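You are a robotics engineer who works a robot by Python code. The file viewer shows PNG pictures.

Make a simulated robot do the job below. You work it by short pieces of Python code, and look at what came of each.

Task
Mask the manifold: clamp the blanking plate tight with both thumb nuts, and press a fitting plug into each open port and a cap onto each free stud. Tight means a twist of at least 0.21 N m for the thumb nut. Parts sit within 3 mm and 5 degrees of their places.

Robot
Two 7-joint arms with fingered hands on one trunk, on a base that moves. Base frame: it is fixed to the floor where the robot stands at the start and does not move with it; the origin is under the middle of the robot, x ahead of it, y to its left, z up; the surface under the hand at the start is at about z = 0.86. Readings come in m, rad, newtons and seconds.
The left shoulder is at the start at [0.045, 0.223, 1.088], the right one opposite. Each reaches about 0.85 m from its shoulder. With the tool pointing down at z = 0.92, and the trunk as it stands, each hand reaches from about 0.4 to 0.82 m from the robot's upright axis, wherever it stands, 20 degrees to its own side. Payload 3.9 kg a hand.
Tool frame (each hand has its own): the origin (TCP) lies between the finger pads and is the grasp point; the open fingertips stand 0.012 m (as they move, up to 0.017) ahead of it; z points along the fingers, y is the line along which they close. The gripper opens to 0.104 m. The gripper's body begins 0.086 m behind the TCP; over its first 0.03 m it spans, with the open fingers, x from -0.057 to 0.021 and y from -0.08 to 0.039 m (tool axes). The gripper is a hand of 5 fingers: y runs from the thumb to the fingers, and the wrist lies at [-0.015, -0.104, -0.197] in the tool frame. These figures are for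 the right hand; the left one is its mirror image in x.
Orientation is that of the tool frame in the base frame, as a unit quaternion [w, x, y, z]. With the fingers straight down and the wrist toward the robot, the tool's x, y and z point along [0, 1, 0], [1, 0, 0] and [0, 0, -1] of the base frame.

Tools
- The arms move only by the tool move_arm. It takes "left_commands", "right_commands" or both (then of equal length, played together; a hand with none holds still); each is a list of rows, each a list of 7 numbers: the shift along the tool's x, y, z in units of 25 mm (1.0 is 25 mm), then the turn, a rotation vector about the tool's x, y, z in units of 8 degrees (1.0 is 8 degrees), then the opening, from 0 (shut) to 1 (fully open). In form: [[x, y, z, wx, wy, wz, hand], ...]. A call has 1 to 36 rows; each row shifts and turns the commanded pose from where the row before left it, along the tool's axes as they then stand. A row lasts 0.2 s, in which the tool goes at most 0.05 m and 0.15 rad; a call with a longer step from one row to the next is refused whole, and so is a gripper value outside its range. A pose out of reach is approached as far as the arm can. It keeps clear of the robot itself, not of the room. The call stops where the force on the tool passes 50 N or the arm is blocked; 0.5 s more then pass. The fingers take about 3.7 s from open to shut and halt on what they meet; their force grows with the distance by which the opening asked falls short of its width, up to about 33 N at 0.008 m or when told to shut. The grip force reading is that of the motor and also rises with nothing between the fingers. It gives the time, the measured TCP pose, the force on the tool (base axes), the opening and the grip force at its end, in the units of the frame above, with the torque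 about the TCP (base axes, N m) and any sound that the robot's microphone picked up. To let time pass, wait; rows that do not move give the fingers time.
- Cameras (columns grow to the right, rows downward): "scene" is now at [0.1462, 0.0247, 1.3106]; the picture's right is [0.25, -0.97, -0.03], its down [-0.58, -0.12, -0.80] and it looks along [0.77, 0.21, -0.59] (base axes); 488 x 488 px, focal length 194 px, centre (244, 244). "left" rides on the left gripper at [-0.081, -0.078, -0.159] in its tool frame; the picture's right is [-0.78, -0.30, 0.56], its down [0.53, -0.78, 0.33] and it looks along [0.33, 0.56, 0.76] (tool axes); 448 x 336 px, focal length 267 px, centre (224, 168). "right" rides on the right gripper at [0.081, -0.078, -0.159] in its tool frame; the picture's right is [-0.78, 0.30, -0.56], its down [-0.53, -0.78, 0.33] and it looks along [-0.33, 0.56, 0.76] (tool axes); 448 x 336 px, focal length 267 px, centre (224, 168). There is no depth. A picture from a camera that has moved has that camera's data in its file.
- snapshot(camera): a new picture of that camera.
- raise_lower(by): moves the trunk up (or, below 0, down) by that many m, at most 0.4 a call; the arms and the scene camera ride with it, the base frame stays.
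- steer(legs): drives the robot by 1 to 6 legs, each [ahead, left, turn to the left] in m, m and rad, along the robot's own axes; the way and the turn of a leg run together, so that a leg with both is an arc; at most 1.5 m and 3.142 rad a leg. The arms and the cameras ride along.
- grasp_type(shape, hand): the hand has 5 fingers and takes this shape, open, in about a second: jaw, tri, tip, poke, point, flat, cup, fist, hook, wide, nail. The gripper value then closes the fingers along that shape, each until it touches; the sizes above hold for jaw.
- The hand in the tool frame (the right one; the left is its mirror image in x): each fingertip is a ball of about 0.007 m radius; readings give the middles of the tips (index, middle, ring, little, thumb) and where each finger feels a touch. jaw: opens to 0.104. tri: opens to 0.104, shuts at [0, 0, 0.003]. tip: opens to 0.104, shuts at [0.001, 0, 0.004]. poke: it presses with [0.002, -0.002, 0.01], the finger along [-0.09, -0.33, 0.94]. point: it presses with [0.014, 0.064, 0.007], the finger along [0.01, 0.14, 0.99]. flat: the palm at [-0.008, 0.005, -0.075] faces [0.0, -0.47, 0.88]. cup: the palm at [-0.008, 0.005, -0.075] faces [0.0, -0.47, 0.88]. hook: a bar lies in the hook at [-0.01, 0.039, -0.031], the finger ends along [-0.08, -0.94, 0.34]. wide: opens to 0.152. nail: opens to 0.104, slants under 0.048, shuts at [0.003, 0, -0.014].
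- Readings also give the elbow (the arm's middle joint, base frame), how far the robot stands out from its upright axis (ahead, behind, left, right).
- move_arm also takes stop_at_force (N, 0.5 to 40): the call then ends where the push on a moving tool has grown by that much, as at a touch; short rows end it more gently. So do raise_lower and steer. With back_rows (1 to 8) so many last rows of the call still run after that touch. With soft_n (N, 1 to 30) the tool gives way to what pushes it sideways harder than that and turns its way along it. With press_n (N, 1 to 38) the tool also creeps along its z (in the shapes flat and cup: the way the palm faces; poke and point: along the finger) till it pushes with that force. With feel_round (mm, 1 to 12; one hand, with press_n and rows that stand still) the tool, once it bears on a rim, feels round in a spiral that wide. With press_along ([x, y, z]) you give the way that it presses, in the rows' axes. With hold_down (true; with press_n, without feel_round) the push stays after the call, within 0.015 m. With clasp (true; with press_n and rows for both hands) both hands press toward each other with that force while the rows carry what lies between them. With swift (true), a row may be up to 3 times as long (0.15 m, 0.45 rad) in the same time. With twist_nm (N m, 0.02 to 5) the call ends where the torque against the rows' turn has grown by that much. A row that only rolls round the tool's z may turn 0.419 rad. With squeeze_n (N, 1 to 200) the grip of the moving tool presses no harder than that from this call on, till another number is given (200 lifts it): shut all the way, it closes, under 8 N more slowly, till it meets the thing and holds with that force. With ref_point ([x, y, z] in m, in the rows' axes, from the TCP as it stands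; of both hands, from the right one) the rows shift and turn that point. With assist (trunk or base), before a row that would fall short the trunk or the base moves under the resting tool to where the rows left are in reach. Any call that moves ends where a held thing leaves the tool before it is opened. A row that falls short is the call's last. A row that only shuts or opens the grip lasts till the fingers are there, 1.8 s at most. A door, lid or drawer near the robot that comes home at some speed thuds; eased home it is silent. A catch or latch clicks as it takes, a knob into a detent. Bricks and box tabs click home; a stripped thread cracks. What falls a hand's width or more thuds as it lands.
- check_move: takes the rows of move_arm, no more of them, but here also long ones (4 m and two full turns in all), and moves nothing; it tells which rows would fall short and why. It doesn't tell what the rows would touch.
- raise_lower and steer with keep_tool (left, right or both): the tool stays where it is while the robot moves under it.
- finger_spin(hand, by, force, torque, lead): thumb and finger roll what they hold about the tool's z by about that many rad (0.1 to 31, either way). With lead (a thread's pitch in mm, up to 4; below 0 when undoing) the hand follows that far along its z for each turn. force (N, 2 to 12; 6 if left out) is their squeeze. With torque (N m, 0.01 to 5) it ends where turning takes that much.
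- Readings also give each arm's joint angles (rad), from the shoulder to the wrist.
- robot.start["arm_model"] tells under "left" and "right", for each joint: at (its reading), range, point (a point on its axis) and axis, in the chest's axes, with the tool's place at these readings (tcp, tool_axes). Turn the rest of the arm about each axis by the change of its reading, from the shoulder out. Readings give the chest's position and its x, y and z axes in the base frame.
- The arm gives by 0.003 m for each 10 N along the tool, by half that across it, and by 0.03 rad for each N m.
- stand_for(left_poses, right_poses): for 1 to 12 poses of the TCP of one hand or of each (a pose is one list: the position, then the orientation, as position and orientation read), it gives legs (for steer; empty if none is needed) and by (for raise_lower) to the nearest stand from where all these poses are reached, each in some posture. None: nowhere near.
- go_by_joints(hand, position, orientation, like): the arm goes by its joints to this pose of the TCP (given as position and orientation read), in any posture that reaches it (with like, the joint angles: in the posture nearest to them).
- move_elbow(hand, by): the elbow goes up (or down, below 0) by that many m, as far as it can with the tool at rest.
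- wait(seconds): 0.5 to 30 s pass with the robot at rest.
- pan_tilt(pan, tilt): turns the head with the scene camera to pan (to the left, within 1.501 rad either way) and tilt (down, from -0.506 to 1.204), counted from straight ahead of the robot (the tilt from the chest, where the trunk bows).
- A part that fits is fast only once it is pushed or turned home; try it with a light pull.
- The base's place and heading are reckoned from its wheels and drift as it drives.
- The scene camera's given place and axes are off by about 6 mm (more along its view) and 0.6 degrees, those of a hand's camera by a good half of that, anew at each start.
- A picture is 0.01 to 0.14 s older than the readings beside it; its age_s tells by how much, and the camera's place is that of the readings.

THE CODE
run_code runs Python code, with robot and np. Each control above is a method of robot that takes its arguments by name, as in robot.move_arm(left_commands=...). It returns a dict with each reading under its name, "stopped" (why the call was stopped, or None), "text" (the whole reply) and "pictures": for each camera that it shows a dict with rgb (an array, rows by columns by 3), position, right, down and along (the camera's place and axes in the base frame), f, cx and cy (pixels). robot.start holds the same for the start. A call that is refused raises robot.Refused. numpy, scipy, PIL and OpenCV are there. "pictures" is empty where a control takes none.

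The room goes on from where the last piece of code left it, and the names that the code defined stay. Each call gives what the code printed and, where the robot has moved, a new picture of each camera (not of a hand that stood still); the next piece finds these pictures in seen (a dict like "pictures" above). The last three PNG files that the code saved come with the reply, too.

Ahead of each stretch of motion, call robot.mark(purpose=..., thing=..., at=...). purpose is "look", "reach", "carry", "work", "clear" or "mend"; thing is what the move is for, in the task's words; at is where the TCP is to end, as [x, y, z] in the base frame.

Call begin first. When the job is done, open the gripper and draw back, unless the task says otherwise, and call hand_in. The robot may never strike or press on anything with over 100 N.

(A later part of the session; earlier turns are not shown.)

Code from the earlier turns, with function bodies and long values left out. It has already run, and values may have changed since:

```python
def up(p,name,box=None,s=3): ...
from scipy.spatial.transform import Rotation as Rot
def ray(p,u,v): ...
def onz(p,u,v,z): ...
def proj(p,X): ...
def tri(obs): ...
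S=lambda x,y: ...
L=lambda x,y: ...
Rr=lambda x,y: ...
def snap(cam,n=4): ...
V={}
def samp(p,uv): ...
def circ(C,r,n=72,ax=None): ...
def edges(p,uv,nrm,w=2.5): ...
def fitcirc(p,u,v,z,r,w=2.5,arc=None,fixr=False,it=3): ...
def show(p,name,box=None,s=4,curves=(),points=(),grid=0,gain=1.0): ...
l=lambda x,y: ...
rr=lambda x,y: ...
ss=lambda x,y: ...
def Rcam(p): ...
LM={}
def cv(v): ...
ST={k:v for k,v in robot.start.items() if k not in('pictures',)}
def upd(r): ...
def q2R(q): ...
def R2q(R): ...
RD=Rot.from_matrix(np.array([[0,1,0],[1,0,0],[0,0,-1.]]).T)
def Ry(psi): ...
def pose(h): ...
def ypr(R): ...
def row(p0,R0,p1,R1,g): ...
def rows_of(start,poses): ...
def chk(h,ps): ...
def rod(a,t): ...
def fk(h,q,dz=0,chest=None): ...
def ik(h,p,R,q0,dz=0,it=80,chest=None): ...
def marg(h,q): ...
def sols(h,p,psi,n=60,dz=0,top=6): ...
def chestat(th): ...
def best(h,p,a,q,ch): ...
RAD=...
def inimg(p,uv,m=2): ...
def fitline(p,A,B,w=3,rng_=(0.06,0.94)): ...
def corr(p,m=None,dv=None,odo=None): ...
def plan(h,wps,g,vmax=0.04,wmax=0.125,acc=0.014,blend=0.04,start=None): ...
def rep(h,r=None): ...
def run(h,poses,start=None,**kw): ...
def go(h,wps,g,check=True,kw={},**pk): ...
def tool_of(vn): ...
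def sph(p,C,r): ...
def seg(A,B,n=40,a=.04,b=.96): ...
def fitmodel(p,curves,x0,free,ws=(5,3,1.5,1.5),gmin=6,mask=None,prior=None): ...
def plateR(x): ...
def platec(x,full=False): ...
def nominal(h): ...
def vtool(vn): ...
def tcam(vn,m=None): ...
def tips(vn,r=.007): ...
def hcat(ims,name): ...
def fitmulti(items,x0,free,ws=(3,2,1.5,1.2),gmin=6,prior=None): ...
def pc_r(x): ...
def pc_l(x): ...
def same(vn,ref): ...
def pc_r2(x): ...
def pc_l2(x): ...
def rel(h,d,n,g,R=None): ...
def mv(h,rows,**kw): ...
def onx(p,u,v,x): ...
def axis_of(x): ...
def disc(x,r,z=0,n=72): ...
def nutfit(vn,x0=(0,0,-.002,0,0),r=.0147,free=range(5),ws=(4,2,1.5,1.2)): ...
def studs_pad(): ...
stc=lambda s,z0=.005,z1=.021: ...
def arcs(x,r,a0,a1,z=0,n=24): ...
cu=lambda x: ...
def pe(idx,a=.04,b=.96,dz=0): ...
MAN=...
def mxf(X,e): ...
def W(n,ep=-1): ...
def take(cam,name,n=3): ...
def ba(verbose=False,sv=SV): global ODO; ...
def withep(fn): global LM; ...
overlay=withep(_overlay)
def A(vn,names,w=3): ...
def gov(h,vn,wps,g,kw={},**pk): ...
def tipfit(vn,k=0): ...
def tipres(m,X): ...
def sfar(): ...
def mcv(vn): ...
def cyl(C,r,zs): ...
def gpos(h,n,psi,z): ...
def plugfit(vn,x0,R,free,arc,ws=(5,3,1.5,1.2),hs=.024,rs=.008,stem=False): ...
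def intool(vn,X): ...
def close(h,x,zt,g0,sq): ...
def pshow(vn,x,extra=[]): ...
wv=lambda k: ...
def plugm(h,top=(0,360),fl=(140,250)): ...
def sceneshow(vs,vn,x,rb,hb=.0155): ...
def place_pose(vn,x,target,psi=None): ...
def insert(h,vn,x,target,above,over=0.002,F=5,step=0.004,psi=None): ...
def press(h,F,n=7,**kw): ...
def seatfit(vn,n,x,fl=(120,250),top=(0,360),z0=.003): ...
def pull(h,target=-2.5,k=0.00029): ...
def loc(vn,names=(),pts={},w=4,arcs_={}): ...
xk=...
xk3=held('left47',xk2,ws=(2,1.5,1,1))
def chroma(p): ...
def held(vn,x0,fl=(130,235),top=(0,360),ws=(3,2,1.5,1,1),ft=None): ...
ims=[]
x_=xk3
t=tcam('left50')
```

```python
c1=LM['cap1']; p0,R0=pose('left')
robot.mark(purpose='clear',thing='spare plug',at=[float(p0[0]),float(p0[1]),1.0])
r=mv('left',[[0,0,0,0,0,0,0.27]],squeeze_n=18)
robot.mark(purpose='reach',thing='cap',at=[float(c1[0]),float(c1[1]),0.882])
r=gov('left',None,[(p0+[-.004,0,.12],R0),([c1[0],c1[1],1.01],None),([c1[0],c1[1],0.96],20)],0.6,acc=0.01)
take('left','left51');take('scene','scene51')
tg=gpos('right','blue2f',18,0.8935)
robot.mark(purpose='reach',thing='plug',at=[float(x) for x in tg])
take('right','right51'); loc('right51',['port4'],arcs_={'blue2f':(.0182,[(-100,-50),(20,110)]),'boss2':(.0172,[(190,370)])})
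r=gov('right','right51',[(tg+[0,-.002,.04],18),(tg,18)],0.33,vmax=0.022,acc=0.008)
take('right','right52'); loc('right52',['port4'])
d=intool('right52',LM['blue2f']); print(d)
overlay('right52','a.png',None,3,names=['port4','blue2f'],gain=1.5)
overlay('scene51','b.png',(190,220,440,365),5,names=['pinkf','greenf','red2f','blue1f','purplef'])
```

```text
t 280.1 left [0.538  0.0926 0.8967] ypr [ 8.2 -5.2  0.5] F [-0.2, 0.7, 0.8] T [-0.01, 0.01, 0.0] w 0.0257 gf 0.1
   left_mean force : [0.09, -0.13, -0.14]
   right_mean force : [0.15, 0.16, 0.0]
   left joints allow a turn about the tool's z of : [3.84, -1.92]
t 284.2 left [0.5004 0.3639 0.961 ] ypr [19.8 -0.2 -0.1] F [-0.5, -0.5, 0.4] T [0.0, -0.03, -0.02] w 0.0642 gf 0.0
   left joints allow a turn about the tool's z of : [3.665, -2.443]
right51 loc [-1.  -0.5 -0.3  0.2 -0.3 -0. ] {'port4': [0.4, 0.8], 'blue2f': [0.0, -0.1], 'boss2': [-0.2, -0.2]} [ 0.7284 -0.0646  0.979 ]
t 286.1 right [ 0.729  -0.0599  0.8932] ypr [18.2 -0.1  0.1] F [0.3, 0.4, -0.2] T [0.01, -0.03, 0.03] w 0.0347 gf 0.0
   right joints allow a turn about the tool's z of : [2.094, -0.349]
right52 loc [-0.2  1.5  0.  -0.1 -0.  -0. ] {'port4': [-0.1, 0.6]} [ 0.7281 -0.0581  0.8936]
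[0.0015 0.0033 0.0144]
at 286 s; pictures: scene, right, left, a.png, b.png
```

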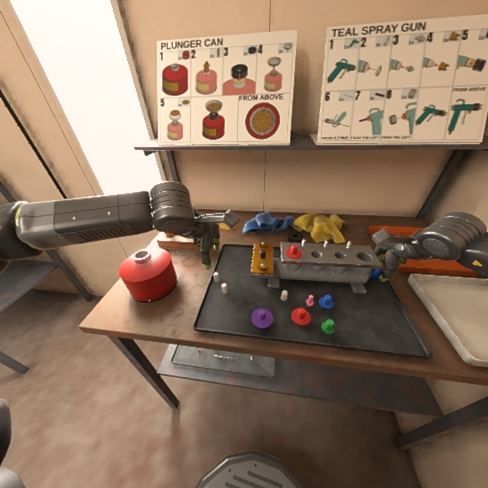

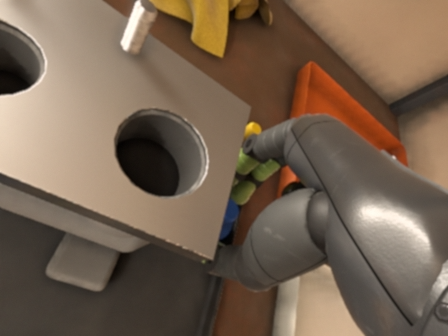

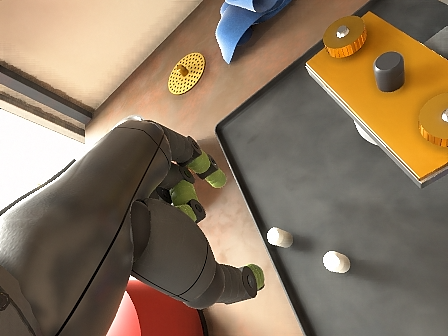

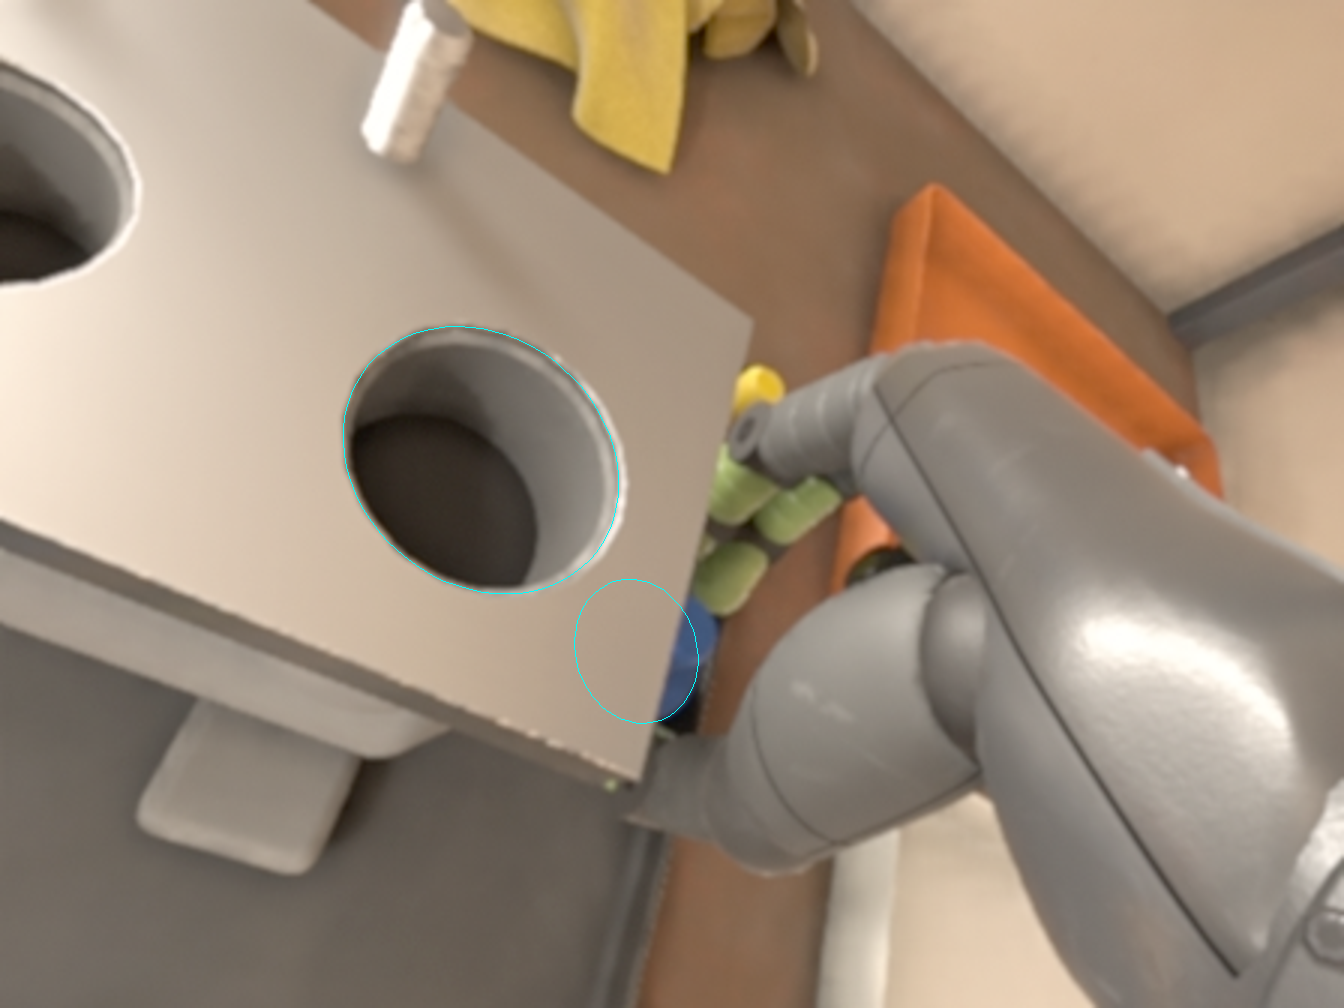

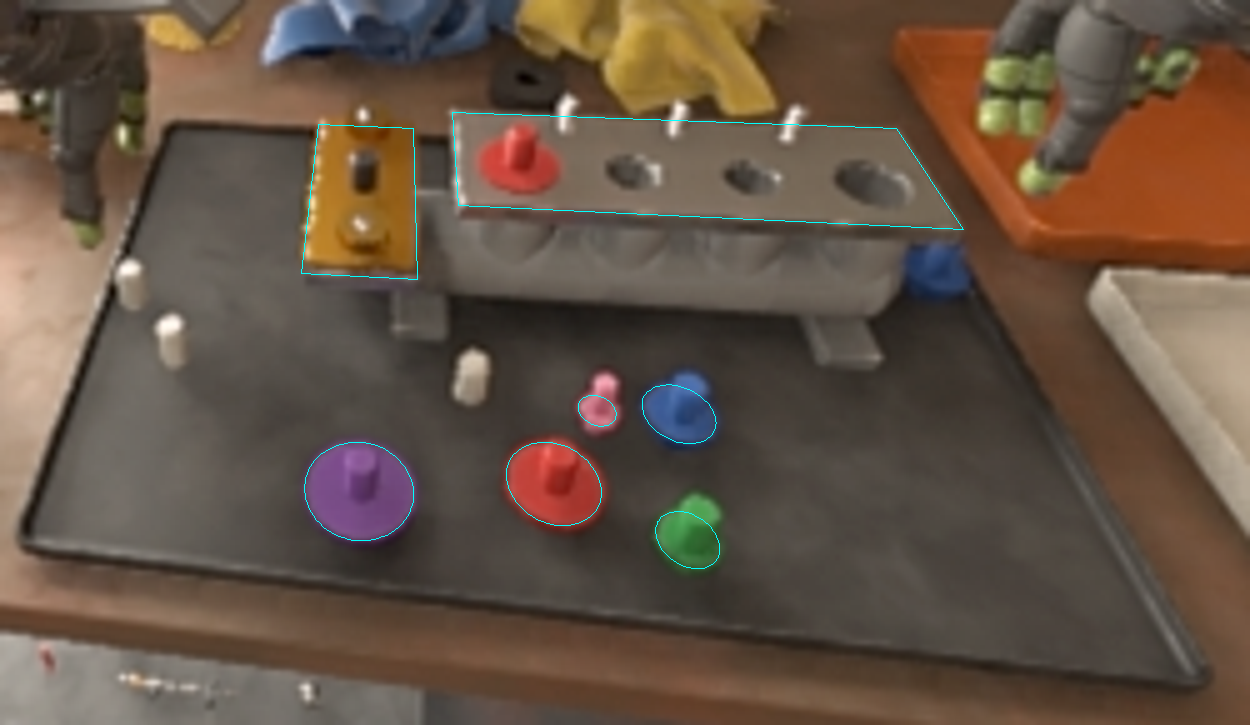

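```python
r=close('right',[0.001,0.0033,0.0144],0.0145,0.25,18)
def holding(h,n): 
    t=r.get(h+'_touch'); assert t is not None and sum(k is not None for k in t)>=n and ST[h+'_finger_force']>5,'grip'
holding('right',3)
tg=W('port3')+[0,0,.0145+.016+.008]-Ry(20).apply([0,0.003,0])
robot.mark(purpose='carry',thing='plug',at=[float(tg[0]),float(tg[1]),0.974])
p0,_=pose('right')
r=gov('right',None,[(p0+[0,-.002,.135],18),(tg+[0,0,.035],20),(tg,20)],0,acc=0.01,blend=0.025)
take('right','right53');take('scene','scene53'); loc('right53',['port2'],arcs_={'boss1':(.0143,[(190,350)])})
xb0=np.array([0,.002,.0145,.05,0,.018,.0065,.0229,.0032])
xb=held('right53',xb0,fl=(130,235),ws=(4,3,2,1.5,1))
overlay('right53','a.png',None,3,names=['port2','port3'],extra=[circ(W('boss1'),.0143)])
hcat([pshow('right53',xb),sceneshow('scene53','right53',xb,.012,.016)],'b.png')
```

```text
t 288.2 right [ 0.7282 -0.0579  0.8934] ypr [18.1 -0.1  0.1] F [-0.4, 0.1, -0.4] T [-0.01, -0.01, -0.01] w 0.0102 gf 18.4
   right_touch : [[0.0053, 0.0101, 0.0039], [-0.0039, 0.0071, 0.0083], None, None, [0.002, -0.0052, 0.0032]]
   right joints allow a turn about the tool's z of : [2.094, -0.349]
t 291.7 right [0.6613 0.057  0.9946] ypr [19.8  0.3 -0. ] F [-0.9, 0.0, -0.9] T [0.01, -0.02, -0.01] w 0.0091 gf 18.1
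   right_touch : [[0.0064, 0.0093, 0.004], [-0.0049, 0.0071, 0.0066], None, None, [0.0025, -0.0048, 0.0025]]
   right joints allow a turn about the tool's z of : [2.094, -0.524]
right53 loc [-0.  -1.2 -0.   0.2 -0.1 -0.1] {'port2': [0.5, -0.1], 'boss1': [-0.2, -0.1]} [0.6584 0.0578 0.9955]
fit n [80] med 0.17 sd [ 0.12  0.24 11.08  6.83]
right53 held [0.0003 0.0038 0.0145] tilt [4.6 1.9]
at 292 s; pictures: scene, right, a.png, b.png
```

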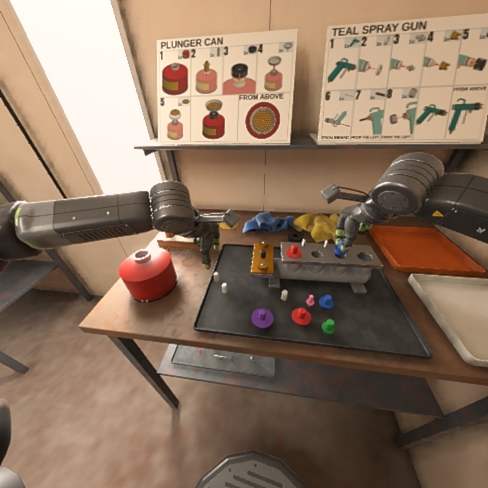

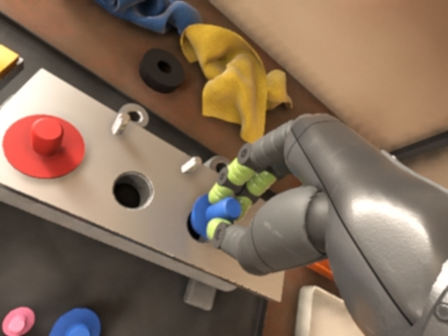

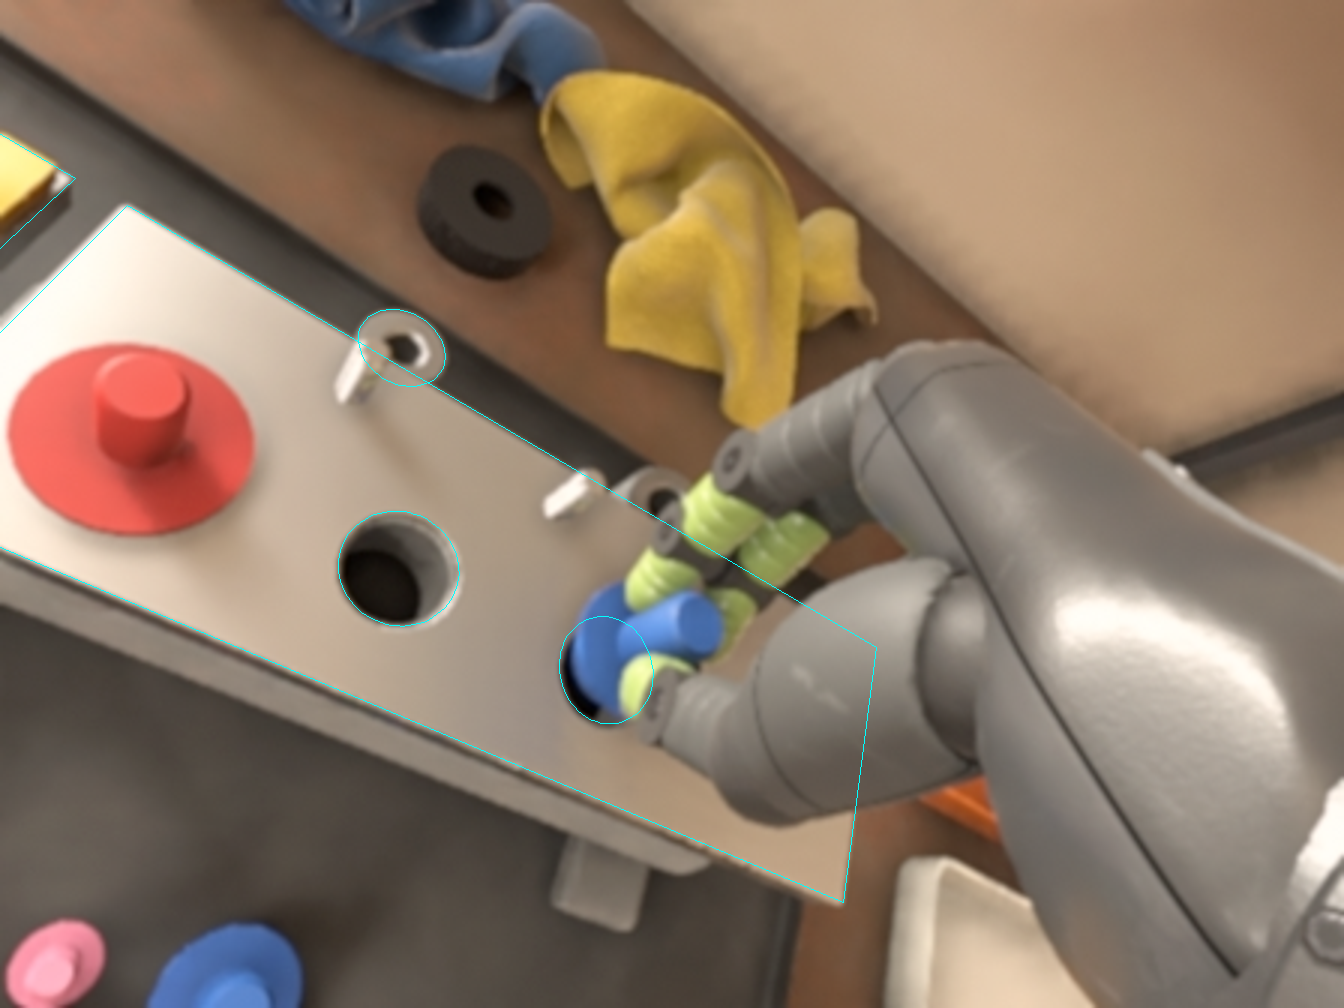

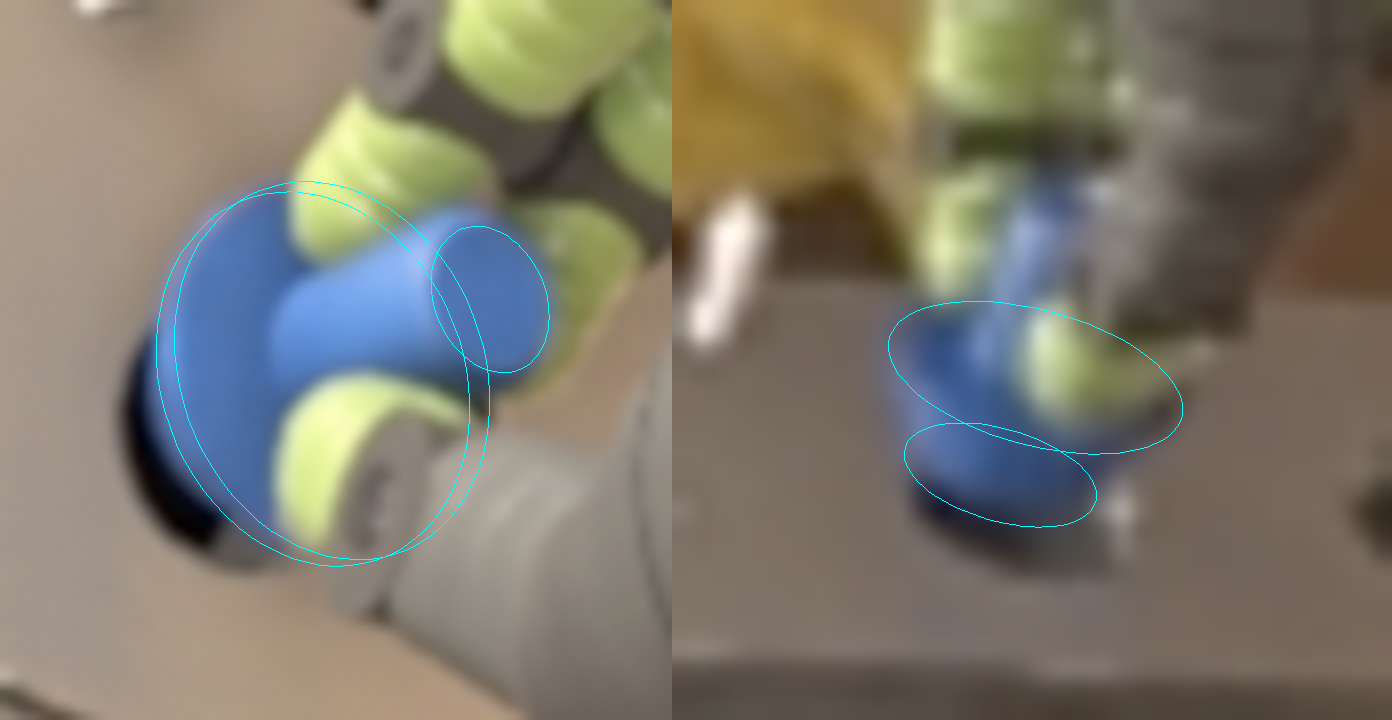

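```python
def pull(h,target=-2.8):
    F0=ST[h+'_force'][2]; z0=ST[h+'_position'][2]; d1=F0*0.00038
    r=mv(h,rel(h,[0,0,d1],2,0)+[[0,0,0,0,0,0,0]]*2); F1=0.5*(r[h+'_mean force'][2]+ST[h+'_force'][2])
    if F1>target+1:
        k=float(np.clip(d1/max(F0-F1,1),.0003,.0007)); r=mv(h,rel(h,[0,0,(F1-target)*k],2,0)+[[0,0,0,0,0,0,0]]*2)
    print('pull',r[h+'_mean force'],ST[h+'_force'],'rise %.1f'%((ST[h+'_position'][2]-z0)*1000)); return r[h+'_mean force'][2]
_rep=rep
def rep(h,r=None):
    if r is not None: r={k:v for k,v in r.items() if not(('joints allow' in k) or k.startswith('stopped in') or (k.startswith('left' if h=='right' else 'right')))}
    _rep(h,r)
r=insert('right','right53',xb,W('port3')+[0,0,.0035],0.018)
zs=place_pose('right53',xb,W('port3')+[0,0,.0035])[0][2]; gap=ST['right_position'][2]-zs; print('gap',gap)
assert gap<0.008
robot.mark(purpose='work',thing='plug',at=[float(W('port3')[0]),float(W('port3')[1]),float(zs)])
r=press('right',20)
if r.get('heard'): pull('right')
take('right','right54'); loc('right54',['port2'],arcs_={'boss1':(.0143,[(230,350)])})
xs_=seatfit('right54','port3',xb,fl=(130,235)); pshow('right54',xs_).save('b.png')
```

```text
seated TCP [0.6589 0.0553 0.9747]
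t 293.9 right [0.6608 0.0551 0.9776] ypr [20.  -4.6 -2. ] F [-1.5, -1.3, -1.4] T [-0.01, 0.05, -0.02] w 0.009 gf 17.8
  STOPPED stopped in row 8 (right hand): the force on the tool changed by as much as was asked; the commanded pose now lies on the row's line, as far along as the tool got
   right_touch : [[0.0057, 0.0091, 0.0032], [-0.0039, 0.0073, 0.0059], None, None, [0.0016, -0.0078, 0.0034]]
gap 0.002901975971317472
t 295.6 right [0.6605 0.0534 0.9737] ypr [19.8 -5.  -1.5] F [-3.3, -4.8, 19.8] T [-0.1, 0.35, -0.02] w 0.0088 gf 18.0
   right_mean force : [-3.44, -3.41, 12.92]
   right_touch : [[0.0067, 0.008, 0.0041], [-0.0058, 0.0073, 0.0066], None, None, [0.0018, -0.0098, 0.0077]]
   heard : snap
t 296.4 right [0.6607 0.0533 0.9739] ypr [19.8 -4.7 -1.7] F [-4.4, -3.9, 10.1] T [-0.04, 0.24, 0.01] w 0.0087 gf 17.9
   right_mean force : [-3.57, -3.8, 9.79]
   right_touch : [[0.0068, 0.0091, 0.0045], [-0.0058, 0.0067, 0.0045], None, None, [0.0018, -0.0088, 0.0073]]
t 297.3 right [0.6615 0.0542 0.9737] ypr [19.8 -4.3 -1.9] F [-3.2, -1.5, -4.8] T [-0.03, 0.11, 0.02] w 0.008 gf 17.5
   right_mean force : [-3.32, -2.38, -3.94]
   right_touch : [[0.0067, 0.0085, 0.0035], [-0.0052, 0.0066, 0.0037], None, None, [0.0022, -0.0079, 0.0036]]
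pull [-3.32, -2.38, -3.94] [-3.2, -1.5, -4.8] rise 0.0
right54 loc [-1.1  0.3 -0.1 -0.  -0.2 -0.1] {'port2': [-0.0, 0.1], 'boss1': [-0.1, -0.0]} [0.6599 0.0541 0.9735]
fit n [80] med 0.1 sd [ 0.48 10.3   8.56  0.18  0.21]
port3 flange top above the face 3.6 mm tilt [-0.8 -1.1] off [-1.1 -0.2]
at 297 s; pictures: scene, right, b.png
```

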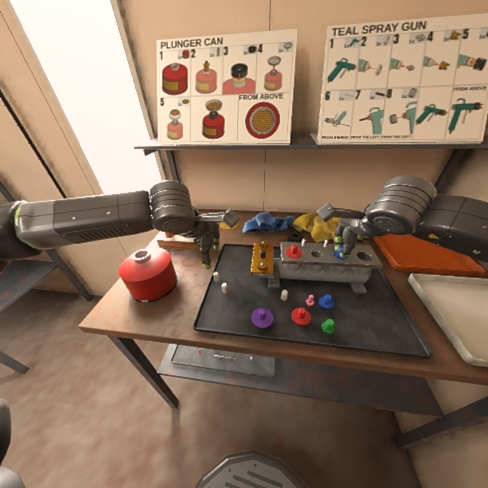

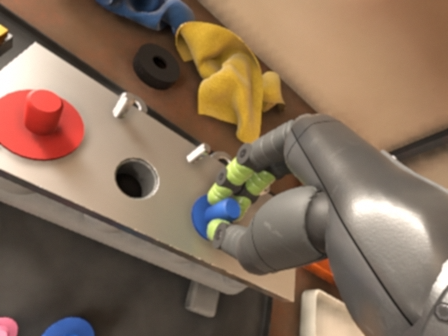

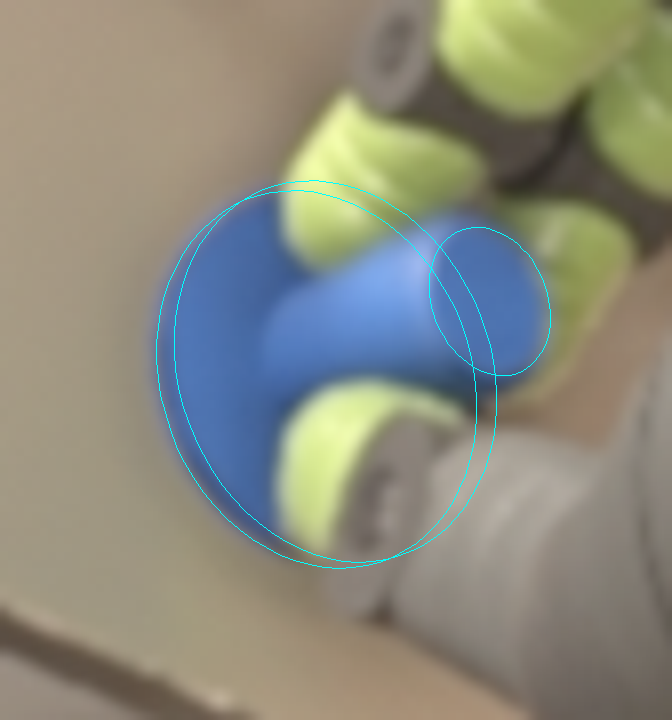

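```python
def leave_to(h,vn,thing,n,psi,z=0.8935,zup=1.025,g0=0.27,g=0.33,nxt='plug',back=[0,0,0]):
    s0=vtool(vn); robot.mark(purpose='clear',thing=thing,at=[float(s0[0][0]),float(s0[0][1]),zup])
    r=mv(h,[[0,0,0,0,0,0,g0]])
    assert not any(k is not None for k in (r.get(h+'_touch') or [])),'still touching'
    tg=gpos(h,n,psi,z); robot.mark(purpose='reach',thing=nxt,at=[float(x) for x in tg])
    p0,R0=pose(h)
    return gov(h,None,[(np.r_[p0[:2],zup]+back,R0),(np.r_[tg[:2],zup],psi),(tg,psi)],g,acc=0.009,vmax=0.036,blend=0.03)
r=leave_to('right','right54','plug','blue1f',20)
take('right','right55');take('scene','scene55'); RAD['pinkf']=.0096; RAD['red2f']=.0225
loc('right55',['red2f'])
def standing(vn,n,R_,rs=.0065,extra=((280,335),(95,125))):
    h=V[vn]['cam']; m=(lambda a,b:(a,b)) if h=='left' else (lambda a,b:(180-b,180-a))
    d=intool(vn,W(n)); x=np.r_[d,0,0,R_,rs,.0229,.0032]
    x=fitmulti([(tcam(vn),lambda x:plugm(h)(x)[:1]+[arcs(x,x[5],*m(*e)) for e in extra])],x,[0,1],ws=(3,2,1.2,1),gmin=3); print('map',d,'seen',x[:3]); return x
xs=standing('right55','blue1f',.018)
hcat([pshow('right55',xs),show(V['scene55'],None,(270,220,390,340),6)],'b.png')
```

```text
t 299.7 right [0.6614 0.0546 0.9736] ypr [19.8 -4.3 -1.9] F [0.4, 0.0, 0.1] T [-0.01, -0.01, 0.0] w 0.0293 gf 0.0
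   right_mean force : [-0.43, -0.61, -0.3]
t 302.3 right [0.5544 0.0541 0.8951] ypr [20.  -0.5 -0.2] F [0.7, 0.5, 0.6] T [-0.01, 0.0, -0.02] w 0.0344 gf 0.0
right55 loc [-1.8  0.  -0.1 -0.  -0.1  0.1] {'red2f': [-0.1, 0.0]} [0.5535 0.054  0.8952]
fit n [88] med 0.2 sd [0.09 0.08]
map [0.0002 0.0038 0.0161] seen [-0.0006  0.004   0.0161]
at 302 s; pictures: scene, right, b.png
```

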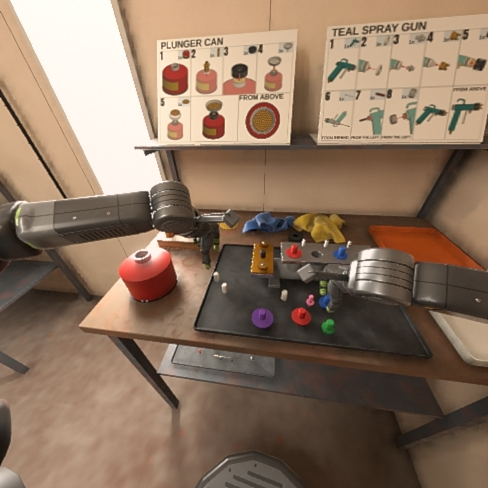

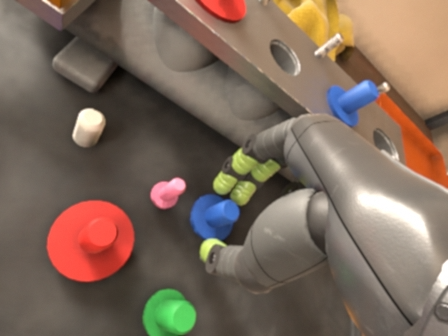

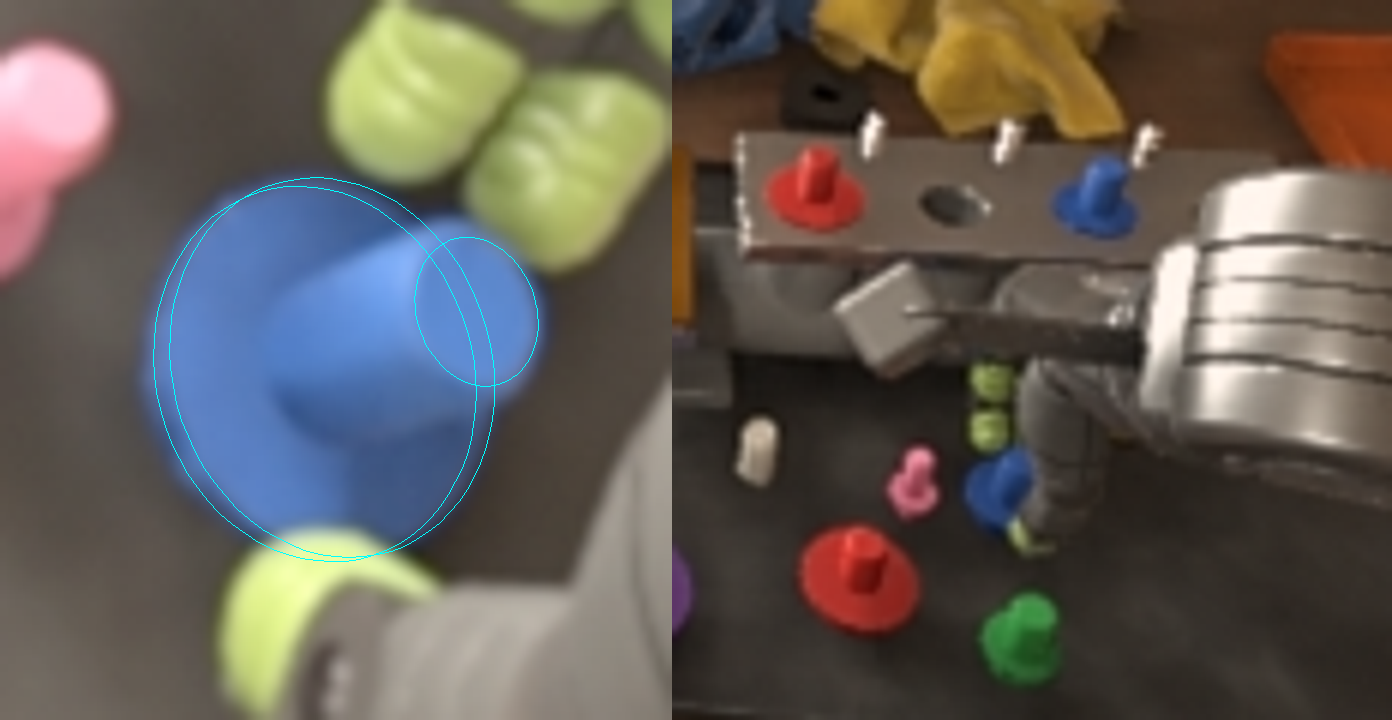

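```python
for n,s_,R_ in [('r1s','port1',.0224),('b3s','port3',.018),('b2s','port2',.018),('r4s','port4',.0224)]:
    LM[n]=LM[s_]+[0,0,.0037]; RAD[n]=R_; MAN.add(n)
def Rp_(psi,pitch,roll=0): return Rot.from_euler('ZYX',[psi,pitch,roll],degrees=True)*RD
def carry(h,n,psi,thing='plug',zup=1.03,x=(0,.003,.0145),above=.024,pitch=-4.5,lift=[0,0,0]):
    R=Rp_(psi,pitch); tg=W(n)+[0,0,above]-R.apply(x); p0,R0=pose(h)
    robot.mark(purpose='carry',thing=thing,at=[float(tg[0]),float(tg[1]),float(tg[2]-above+.0035)])
    return gov(h,None,[(np.r_[p0[:2],zup]+lift,R0),(np.r_[tg[:2],zup],R),(tg,R)],0,acc=0.01,blend=0.025)
r=close('right',[0,0.004,0.0161],0.0145,0.25,18); holding('right',3)
r=carry('right','port2',20)
take('right','right56');take('scene','scene56'); loc('right56',['r1s'],arcs_={'boss1':(.0143,[(230,360)])})
xb=held('right56',xb,fl=(130,235),ws=(4,3,2,1.5,1))
overlay('right56','a.png',None,3,names=['port2','r1s'],extra=[circ(W('boss1'),.0143)])
hcat([pshow('right56',xb),sceneshow('scene56','right56',xb,.012,.016)],'b.png')
```

```text
t 304.8 right [0.5558 0.0536 0.8923] ypr [20.  -0.5 -0.2] F [0.4, 0.3, 1.3] T [0.0, -0.01, -0.01] w 0.0071 gf 12.3
   right_touch : [[0.0078, 0.0088, 0.0041], [-0.0054, 0.0035, 0.0023], None, None, [0.0016, -0.0037, 0.0023]]
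t 307.2 right [0.6339 0.1131 0.9958] ypr [20.  -4.2  0.2] F [0.8, -0.2, 0.3] T [-0.01, -0.01, 0.01] w 0.0065 gf 18.3
   right_touch : [[0.0075, 0.0099, 0.0038], [-0.0054, 0.0039, 0.0044], None, None, [0.0013, -0.0047, 0.0026]]
right56 loc [-0.4 -1.3  0.1  0.1 -0.2  0. ] {'r1s': [0.1, -0.1], 'boss1': [-0.4, 0.1]} [0.6337 0.1138 0.996 ]
fit n [80] med 0.11 sd [0.12 0.21 9.74 6.78]
right56 held [0.0016 0.0034 0.0145] tilt [ 6.7 -0.5]
at 307 s; pictures: scene, right, a.png, b.png
```

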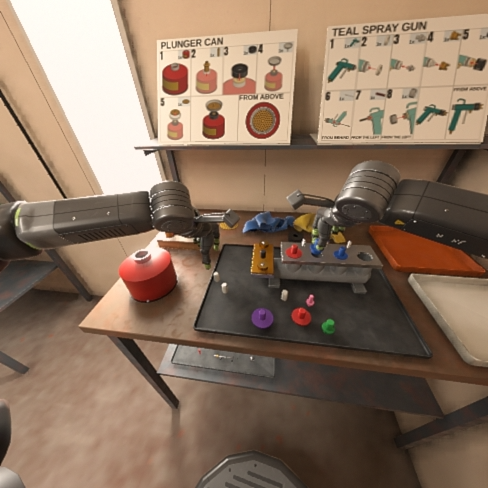

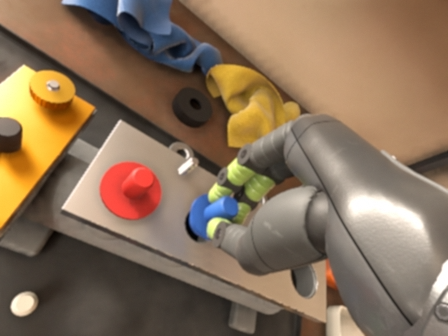

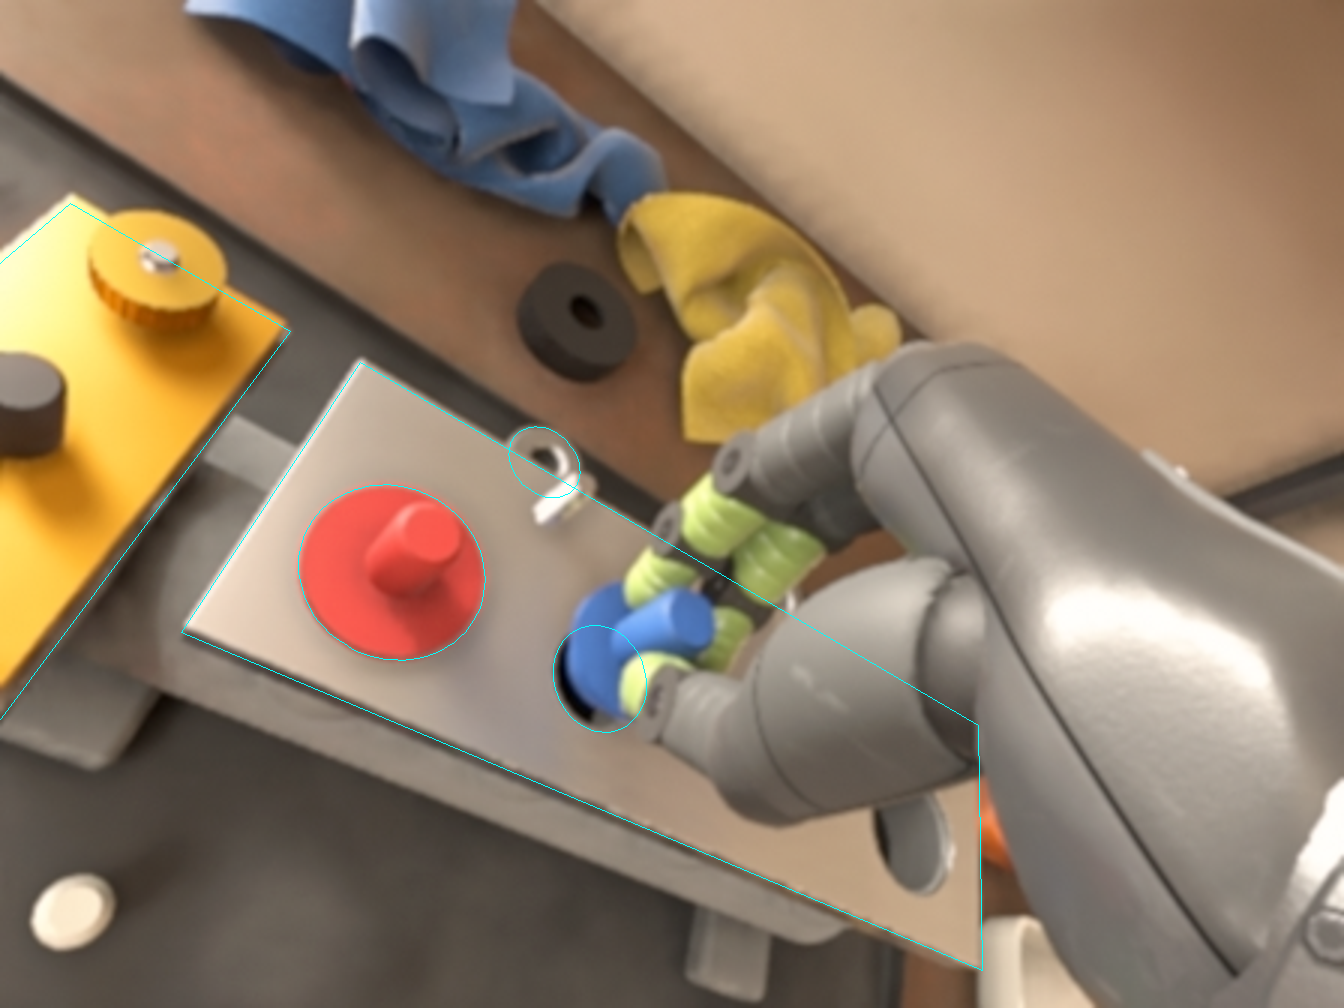

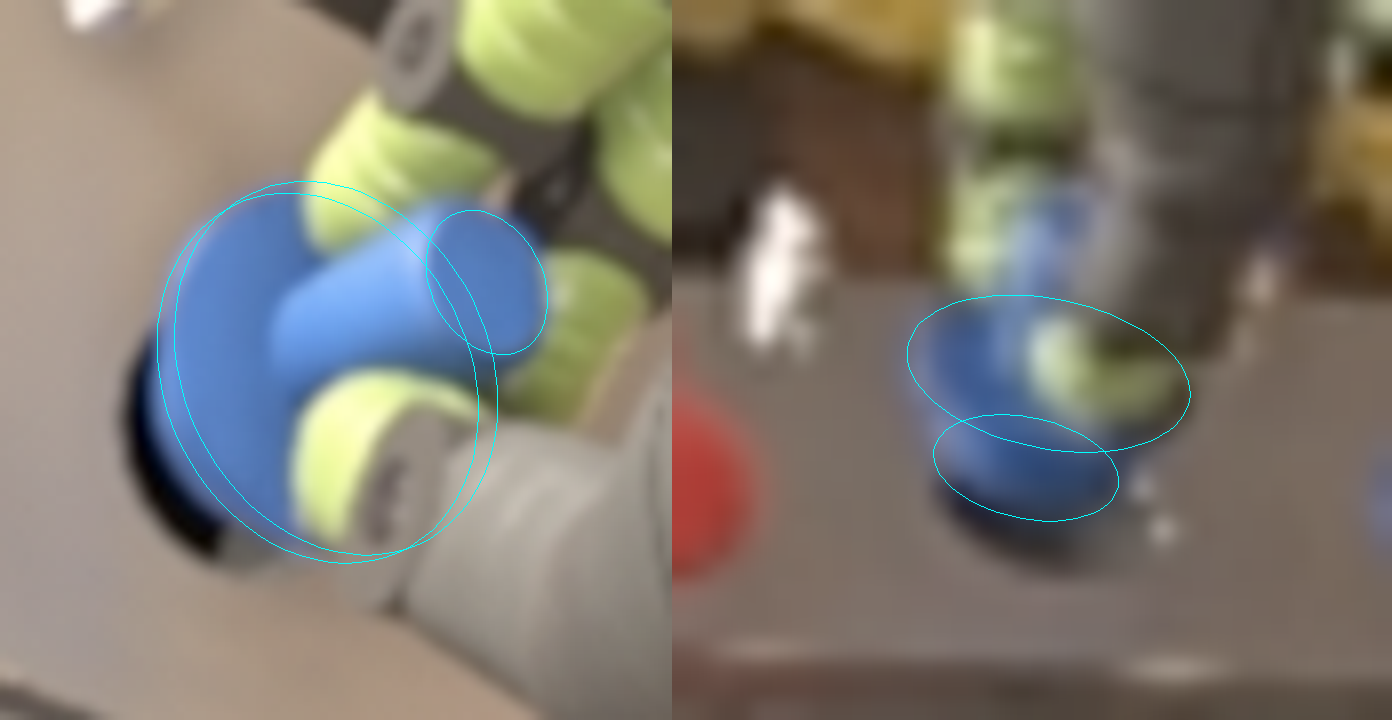

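```python
import inspect
print(pose('right'), pose('left'), xb, W('port2'))
```

```text
(array([0.6339, 0.1131, 0.9958]), Rotation.from_matrix(array([[-0.3428,  0.9369,  0.0683],
                            [ 0.9394,  0.3417,  0.0278],
                            [ 0.0028,  0.0737, -0.9973]]))) (array([0.5   , 0.365 , 0.9603]), Rotation.from_matrix(array([[-0.3386,  0.9409,  0.0049],
                            [ 0.9409,  0.3386, -0.0035],
                            [-0.0049,  0.0035, -1.    ]]))) [ 0.0016  0.0034  0.0145  0.1165 -0.0087  0.018   0.0065  0.0229  0.0032] [0.639  0.1135 0.957 ]
at 307 s; pictures: none, as the robot has not moved
```

```python
r=insert('right','right56',xb,W('port2')+[0,0,.0035],0.018)
tp,tR=place_pose('right56',xb,W('port2')+[0,0,.0035]); print('gap',(pose('right')[0]-tp)*1000)
```

```text
seated TCP [0.6348 0.1102 0.9745]
t 309.2 right [0.6361 0.1081 0.9737] ypr [20.  -6.9  0.6] F [2.5, -0.6, 1.8] T [0.0, -0.04, -0.03] w 0.0072 gf 18.1
   right_touch : [[0.0079, 0.0099, 0.0048], [-0.0043, 0.004, 0.0041], None, None, [0.0012, -0.0048, 0.0018]]
gap [ 1.2816 -2.054  -0.8361]
at 309 s; pictures: scene, right
```

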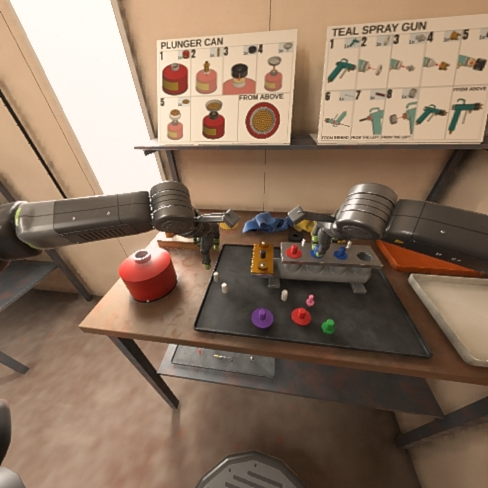

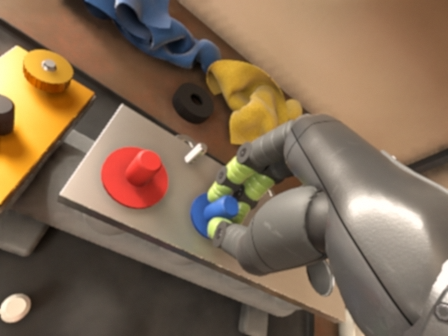

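```python
print(r['text']); print(RAD); print({k:np.round(v,4) for k,v in LM.items()})
take('right','right57'); take('scene','scene57')
show(cv('right57'),'a.png',(150,150,290,270),6)
```

```text
time_s: 309.2
left_position: [0.5001, 0.3648, 0.9602]
left_orientation: [0.003, 0.575, 0.818, 0.0]
left_force: [0.9, 0.9, -0.4]
left_ft_torque: [-0.02, 0.01, 0.02]
left_gripper_width: 0.0642
left_finger_force: 0.1
left_shape: tip
left_fingertips: [[0.0003, 0.0386, 0.0034], [0.0085, -0.0035, -0.0466], [0.0247, -0.0063, -0.0557], [0.036, -0.0085, -0.0622], [-0.0009, -0.0387, 0.0022]]
left_joint angles: [2.058, 0.965, -1.782, 2.023, 1.194, -1.3, 1.213]
left_elbow: [0.1652, 0.5391, 1.1552]
right_position: [0.6361, 0.1081, 0.9737]
right_orientation: [0.03, 0.572, 0.818, 0.052]
right_force: [2.5, -0.6, 1.8]
right_ft_torque: [0.0, -0.04, -0.03]
right_gripper_width: 0.0072
right_finger_force: 18.1
right_shape: tri
right_fingertips: [[0.0095, 0.0132, 0.0039], [-0.0089, 0.0046, 0.0026], [-0.0254, -0.0039, -0.0647], [-0.0369, -0.0065, -0.0711], [0.0005, -0.0091, 0.0019]]
right_touch: [[0.0079, 0.0099, 0.0048], [-0.0043, 0.004, 0.0041], -, -, [0.0012, -0.0048, 0.0018]]
right_joint angles: [1.861, 0.503, -1.566, 1.737, -2.121, 1.319, -1.922]
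right_elbow: [0.4775, -0.2494, 1.1364]
right joints allow a turn about the tool's z of: [2.269, -0.698]
trunk travel left (down, up): [-0.208, 0.184]
robot x, y, heading: [0.0578, 0.016, 0.254]
stands out: [0.627, 0.411, 0.552, 0.424]
chest position: [0.0654, 0.018, 1.0915]
chest axes: [[0.9601, 0.2512, -0.1229], [-0.2531, 0.9674, -0.0006], [0.1188, 0.0317, 0.9924]]
head pan, tilt: [0.25, 0.518]
{'port1': 0.019, 'port4': 0.019, 'port2': 0.0147, 'port3': 0.0147, 'big': 0.0205, 'nut1': 0.0143, 'nut2': 0.0148, 'red1f': 0.0225, 'red2f': 0.0225, 'blue1f': 0.018, 'blue2f': 0.018, 'purplef': 0.0264, 'greenf': 0.0139, 'h1': 0.004, 'h2': 0.004, 'pinkf': 0.0096, 'r1s': 0.0224, 'b3s': 0.018, 'b2s': 0.018, 'r4s': 0.0224}
{'big': array([0.5881, 0.2534, 0.9324]), 'blue1f': array([0.5572, 0.0554, 0.8792]), 'blue2f': array([ 0.7307, -0.0556,  0.8792]), 'c1': array([0.5388, 0.0164, 0.8695]), 'c2': array([ 0.6117, -0.0879,  0.8695]), 'c3': array([ 0.5633, -0.1215,  0.8695]), 'c4': array([ 0.4907, -0.017 ,  0.8695]), 'greenf': array([0.4885, 0.0383, 0.8788]), 'h1': array([ 0.5236, -0.0127,  0.8695]), 'h2': array([ 0.5785, -0.0919,  0.8695]), 'nut1': array([0.475 , 0.2395, 0.878 ]), 'nut2': array([ 0.6751, -0.0743,  0.878 ]), 'pc1': array([0.6383, 0.3051, 0.9324]), 'pc2': array([0.6604, 0.2489, 0.9324]), 'pc3': array([0.5386, 0.2012, 0.9324]), 'pc4': array([0.5163, 0.2579, 0.9324]), 'port1': array([0.6189, 0.175 , 0.957 ]), 'port2': array([0.6414, 0.1171, 0.957 ]), 'port3': array([0.6641, 0.0596, 0.957 ]), 'port4': array([0.6865, 0.0014, 0.957 ]), 'purplef': array([0.4398, 0.1823, 0.8791]), 'red1f': array([0.4172, 0.2842, 0.8793]), 'red2f': array([0.4877, 0.1007, 0.8793]), 'tc1': array([0.6542, 0.2237, 0.957 ]), 'tc2': array([0.5764, 0.1937, 0.957 ]), 'tc3': array([ 0.6688, -0.0419,  0.957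 ]), 'tc4': array([ 0.7468, -0.0115,  0.957 ]), 'sn': array([0.5426, 0.2356, 0.9579]), 'boss1': array([0.712 , 0.1727, 0.9142]), 'boss2': array([0.7527, 0.0698, 0.9142]), 'pinkf': array([0.5396, 0.0927, 0.8787]), 'pinkt': array([0.5395, 0.093 , 0.9015]), 'yellowf': array([ 0.8049, -0.0292,  0.8787]), 'yellowt': array([ 0.8042, -0.0305,  0.9015]), 's1': array([0.6649, 0.1592, 0.9567]), 's2': array([0.6875, 0.1014, 0.9567]), 's3': array([0.7099, 0.0435, 0.9567]), 'cap1': array([0.4986, 0.3633, 0.8885]), 'cap2': array([0.4745, 0.3167, 0.8885]), 'cap3': array([0.5301, 0.1583, 0.8885]), 'r1s': array([0.6189, 0.175 , 0.9607]), 'b3s': array([0.6641, 0.0596, 0.9607]), 'b2s': array([0.6414, 0.1171, 0.9607]), 'r4s': array([0.6865, 0.0014, 0.9607])}
at 309 s; pictures: a.png
```

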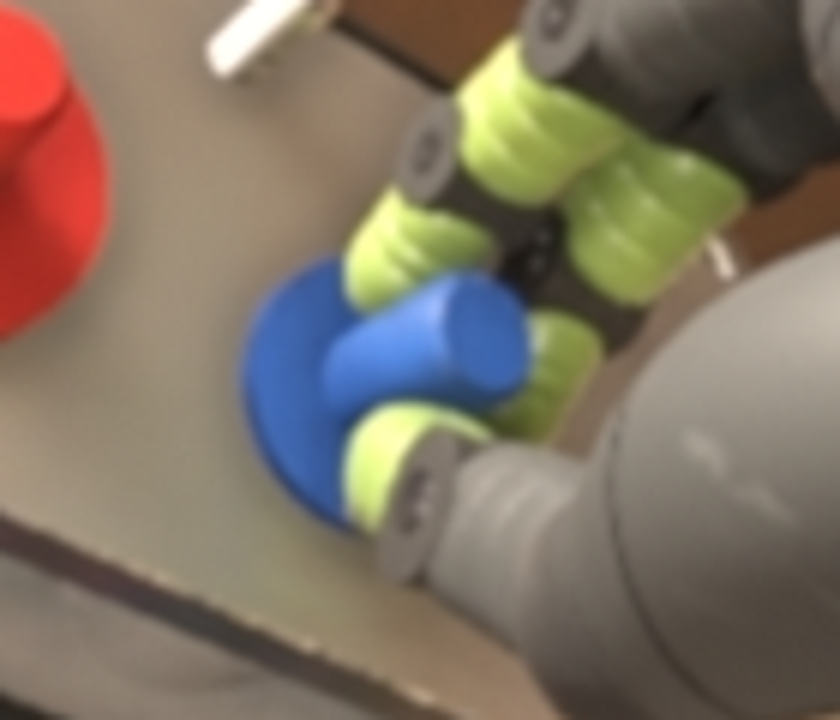

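```python
loc('right57',['r1s'])
x2=held('right57',xb); xs=seatfit('right57','port2',xb)
hcat([pshow('right56',xb),pshow('right57',xb),pshow('right57',xs)],'a.png') if True else None
print(ST['right_force'],V['right56']['st']['right_force'],V['right56']['st']['right_fingertips'])
```

```text
right57 loc [-1.8 -0.1 -0.1  0.  -0.1  0. ] {'r1s': [-0.1, -0.0]} [0.6345 0.1096 0.974 ]
fit n [80] med 0.1 sd [0.08 0.14 8.33 5.64]
right57 held [0.0013 0.0047 0.0145] tilt [ 4.7 -0.8]
fit n [80] med 0.02 sd [0.39 8.31 7.87 0.13 0.19]
port2 flange top above the face 5.1 mm tilt [-3.1 -1.1] off [-0.1 -0. ]
[2.5, -0.6, 1.8] [0.8, -0.2, 0.3] [[0.0098, 0.0126, 0.0038], [-0.0087, 0.004, 0.0016], [-0.0254, -0.0039, -0.0647], [-0.0369, -0.0065, -0.0711], [0.0016, -0.0095, 0.0018]]
at 309 s; pictures: none, as the robot has not moved
```

```python
robot.mark(purpose='work',thing='plug',at=[0.6345,0.1096,0.972])
r=press('right',20); print([ (k,v) for k,v in r.items() if 'hear' in k or 'sound' in k])
```

```text
t 310.7 right [0.6348 0.1097 0.9713] ypr [19.9 -7.3  0.9] F [-1.4, -4.3, 19.7] T [0.08, 0.15, 0.01] w 0.0088 gf 18.1
   right_mean force : [-0.33, -3.07, 15.14]
   right_touch : [[0.0078, 0.0116, 0.004], [-0.0058, 0.0052, -0.0001], None, None, [0.0024, -0.0068, 0.006]]
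   heard : snap
[('heard', 'snap')]
at 311 s; pictures: scene
```

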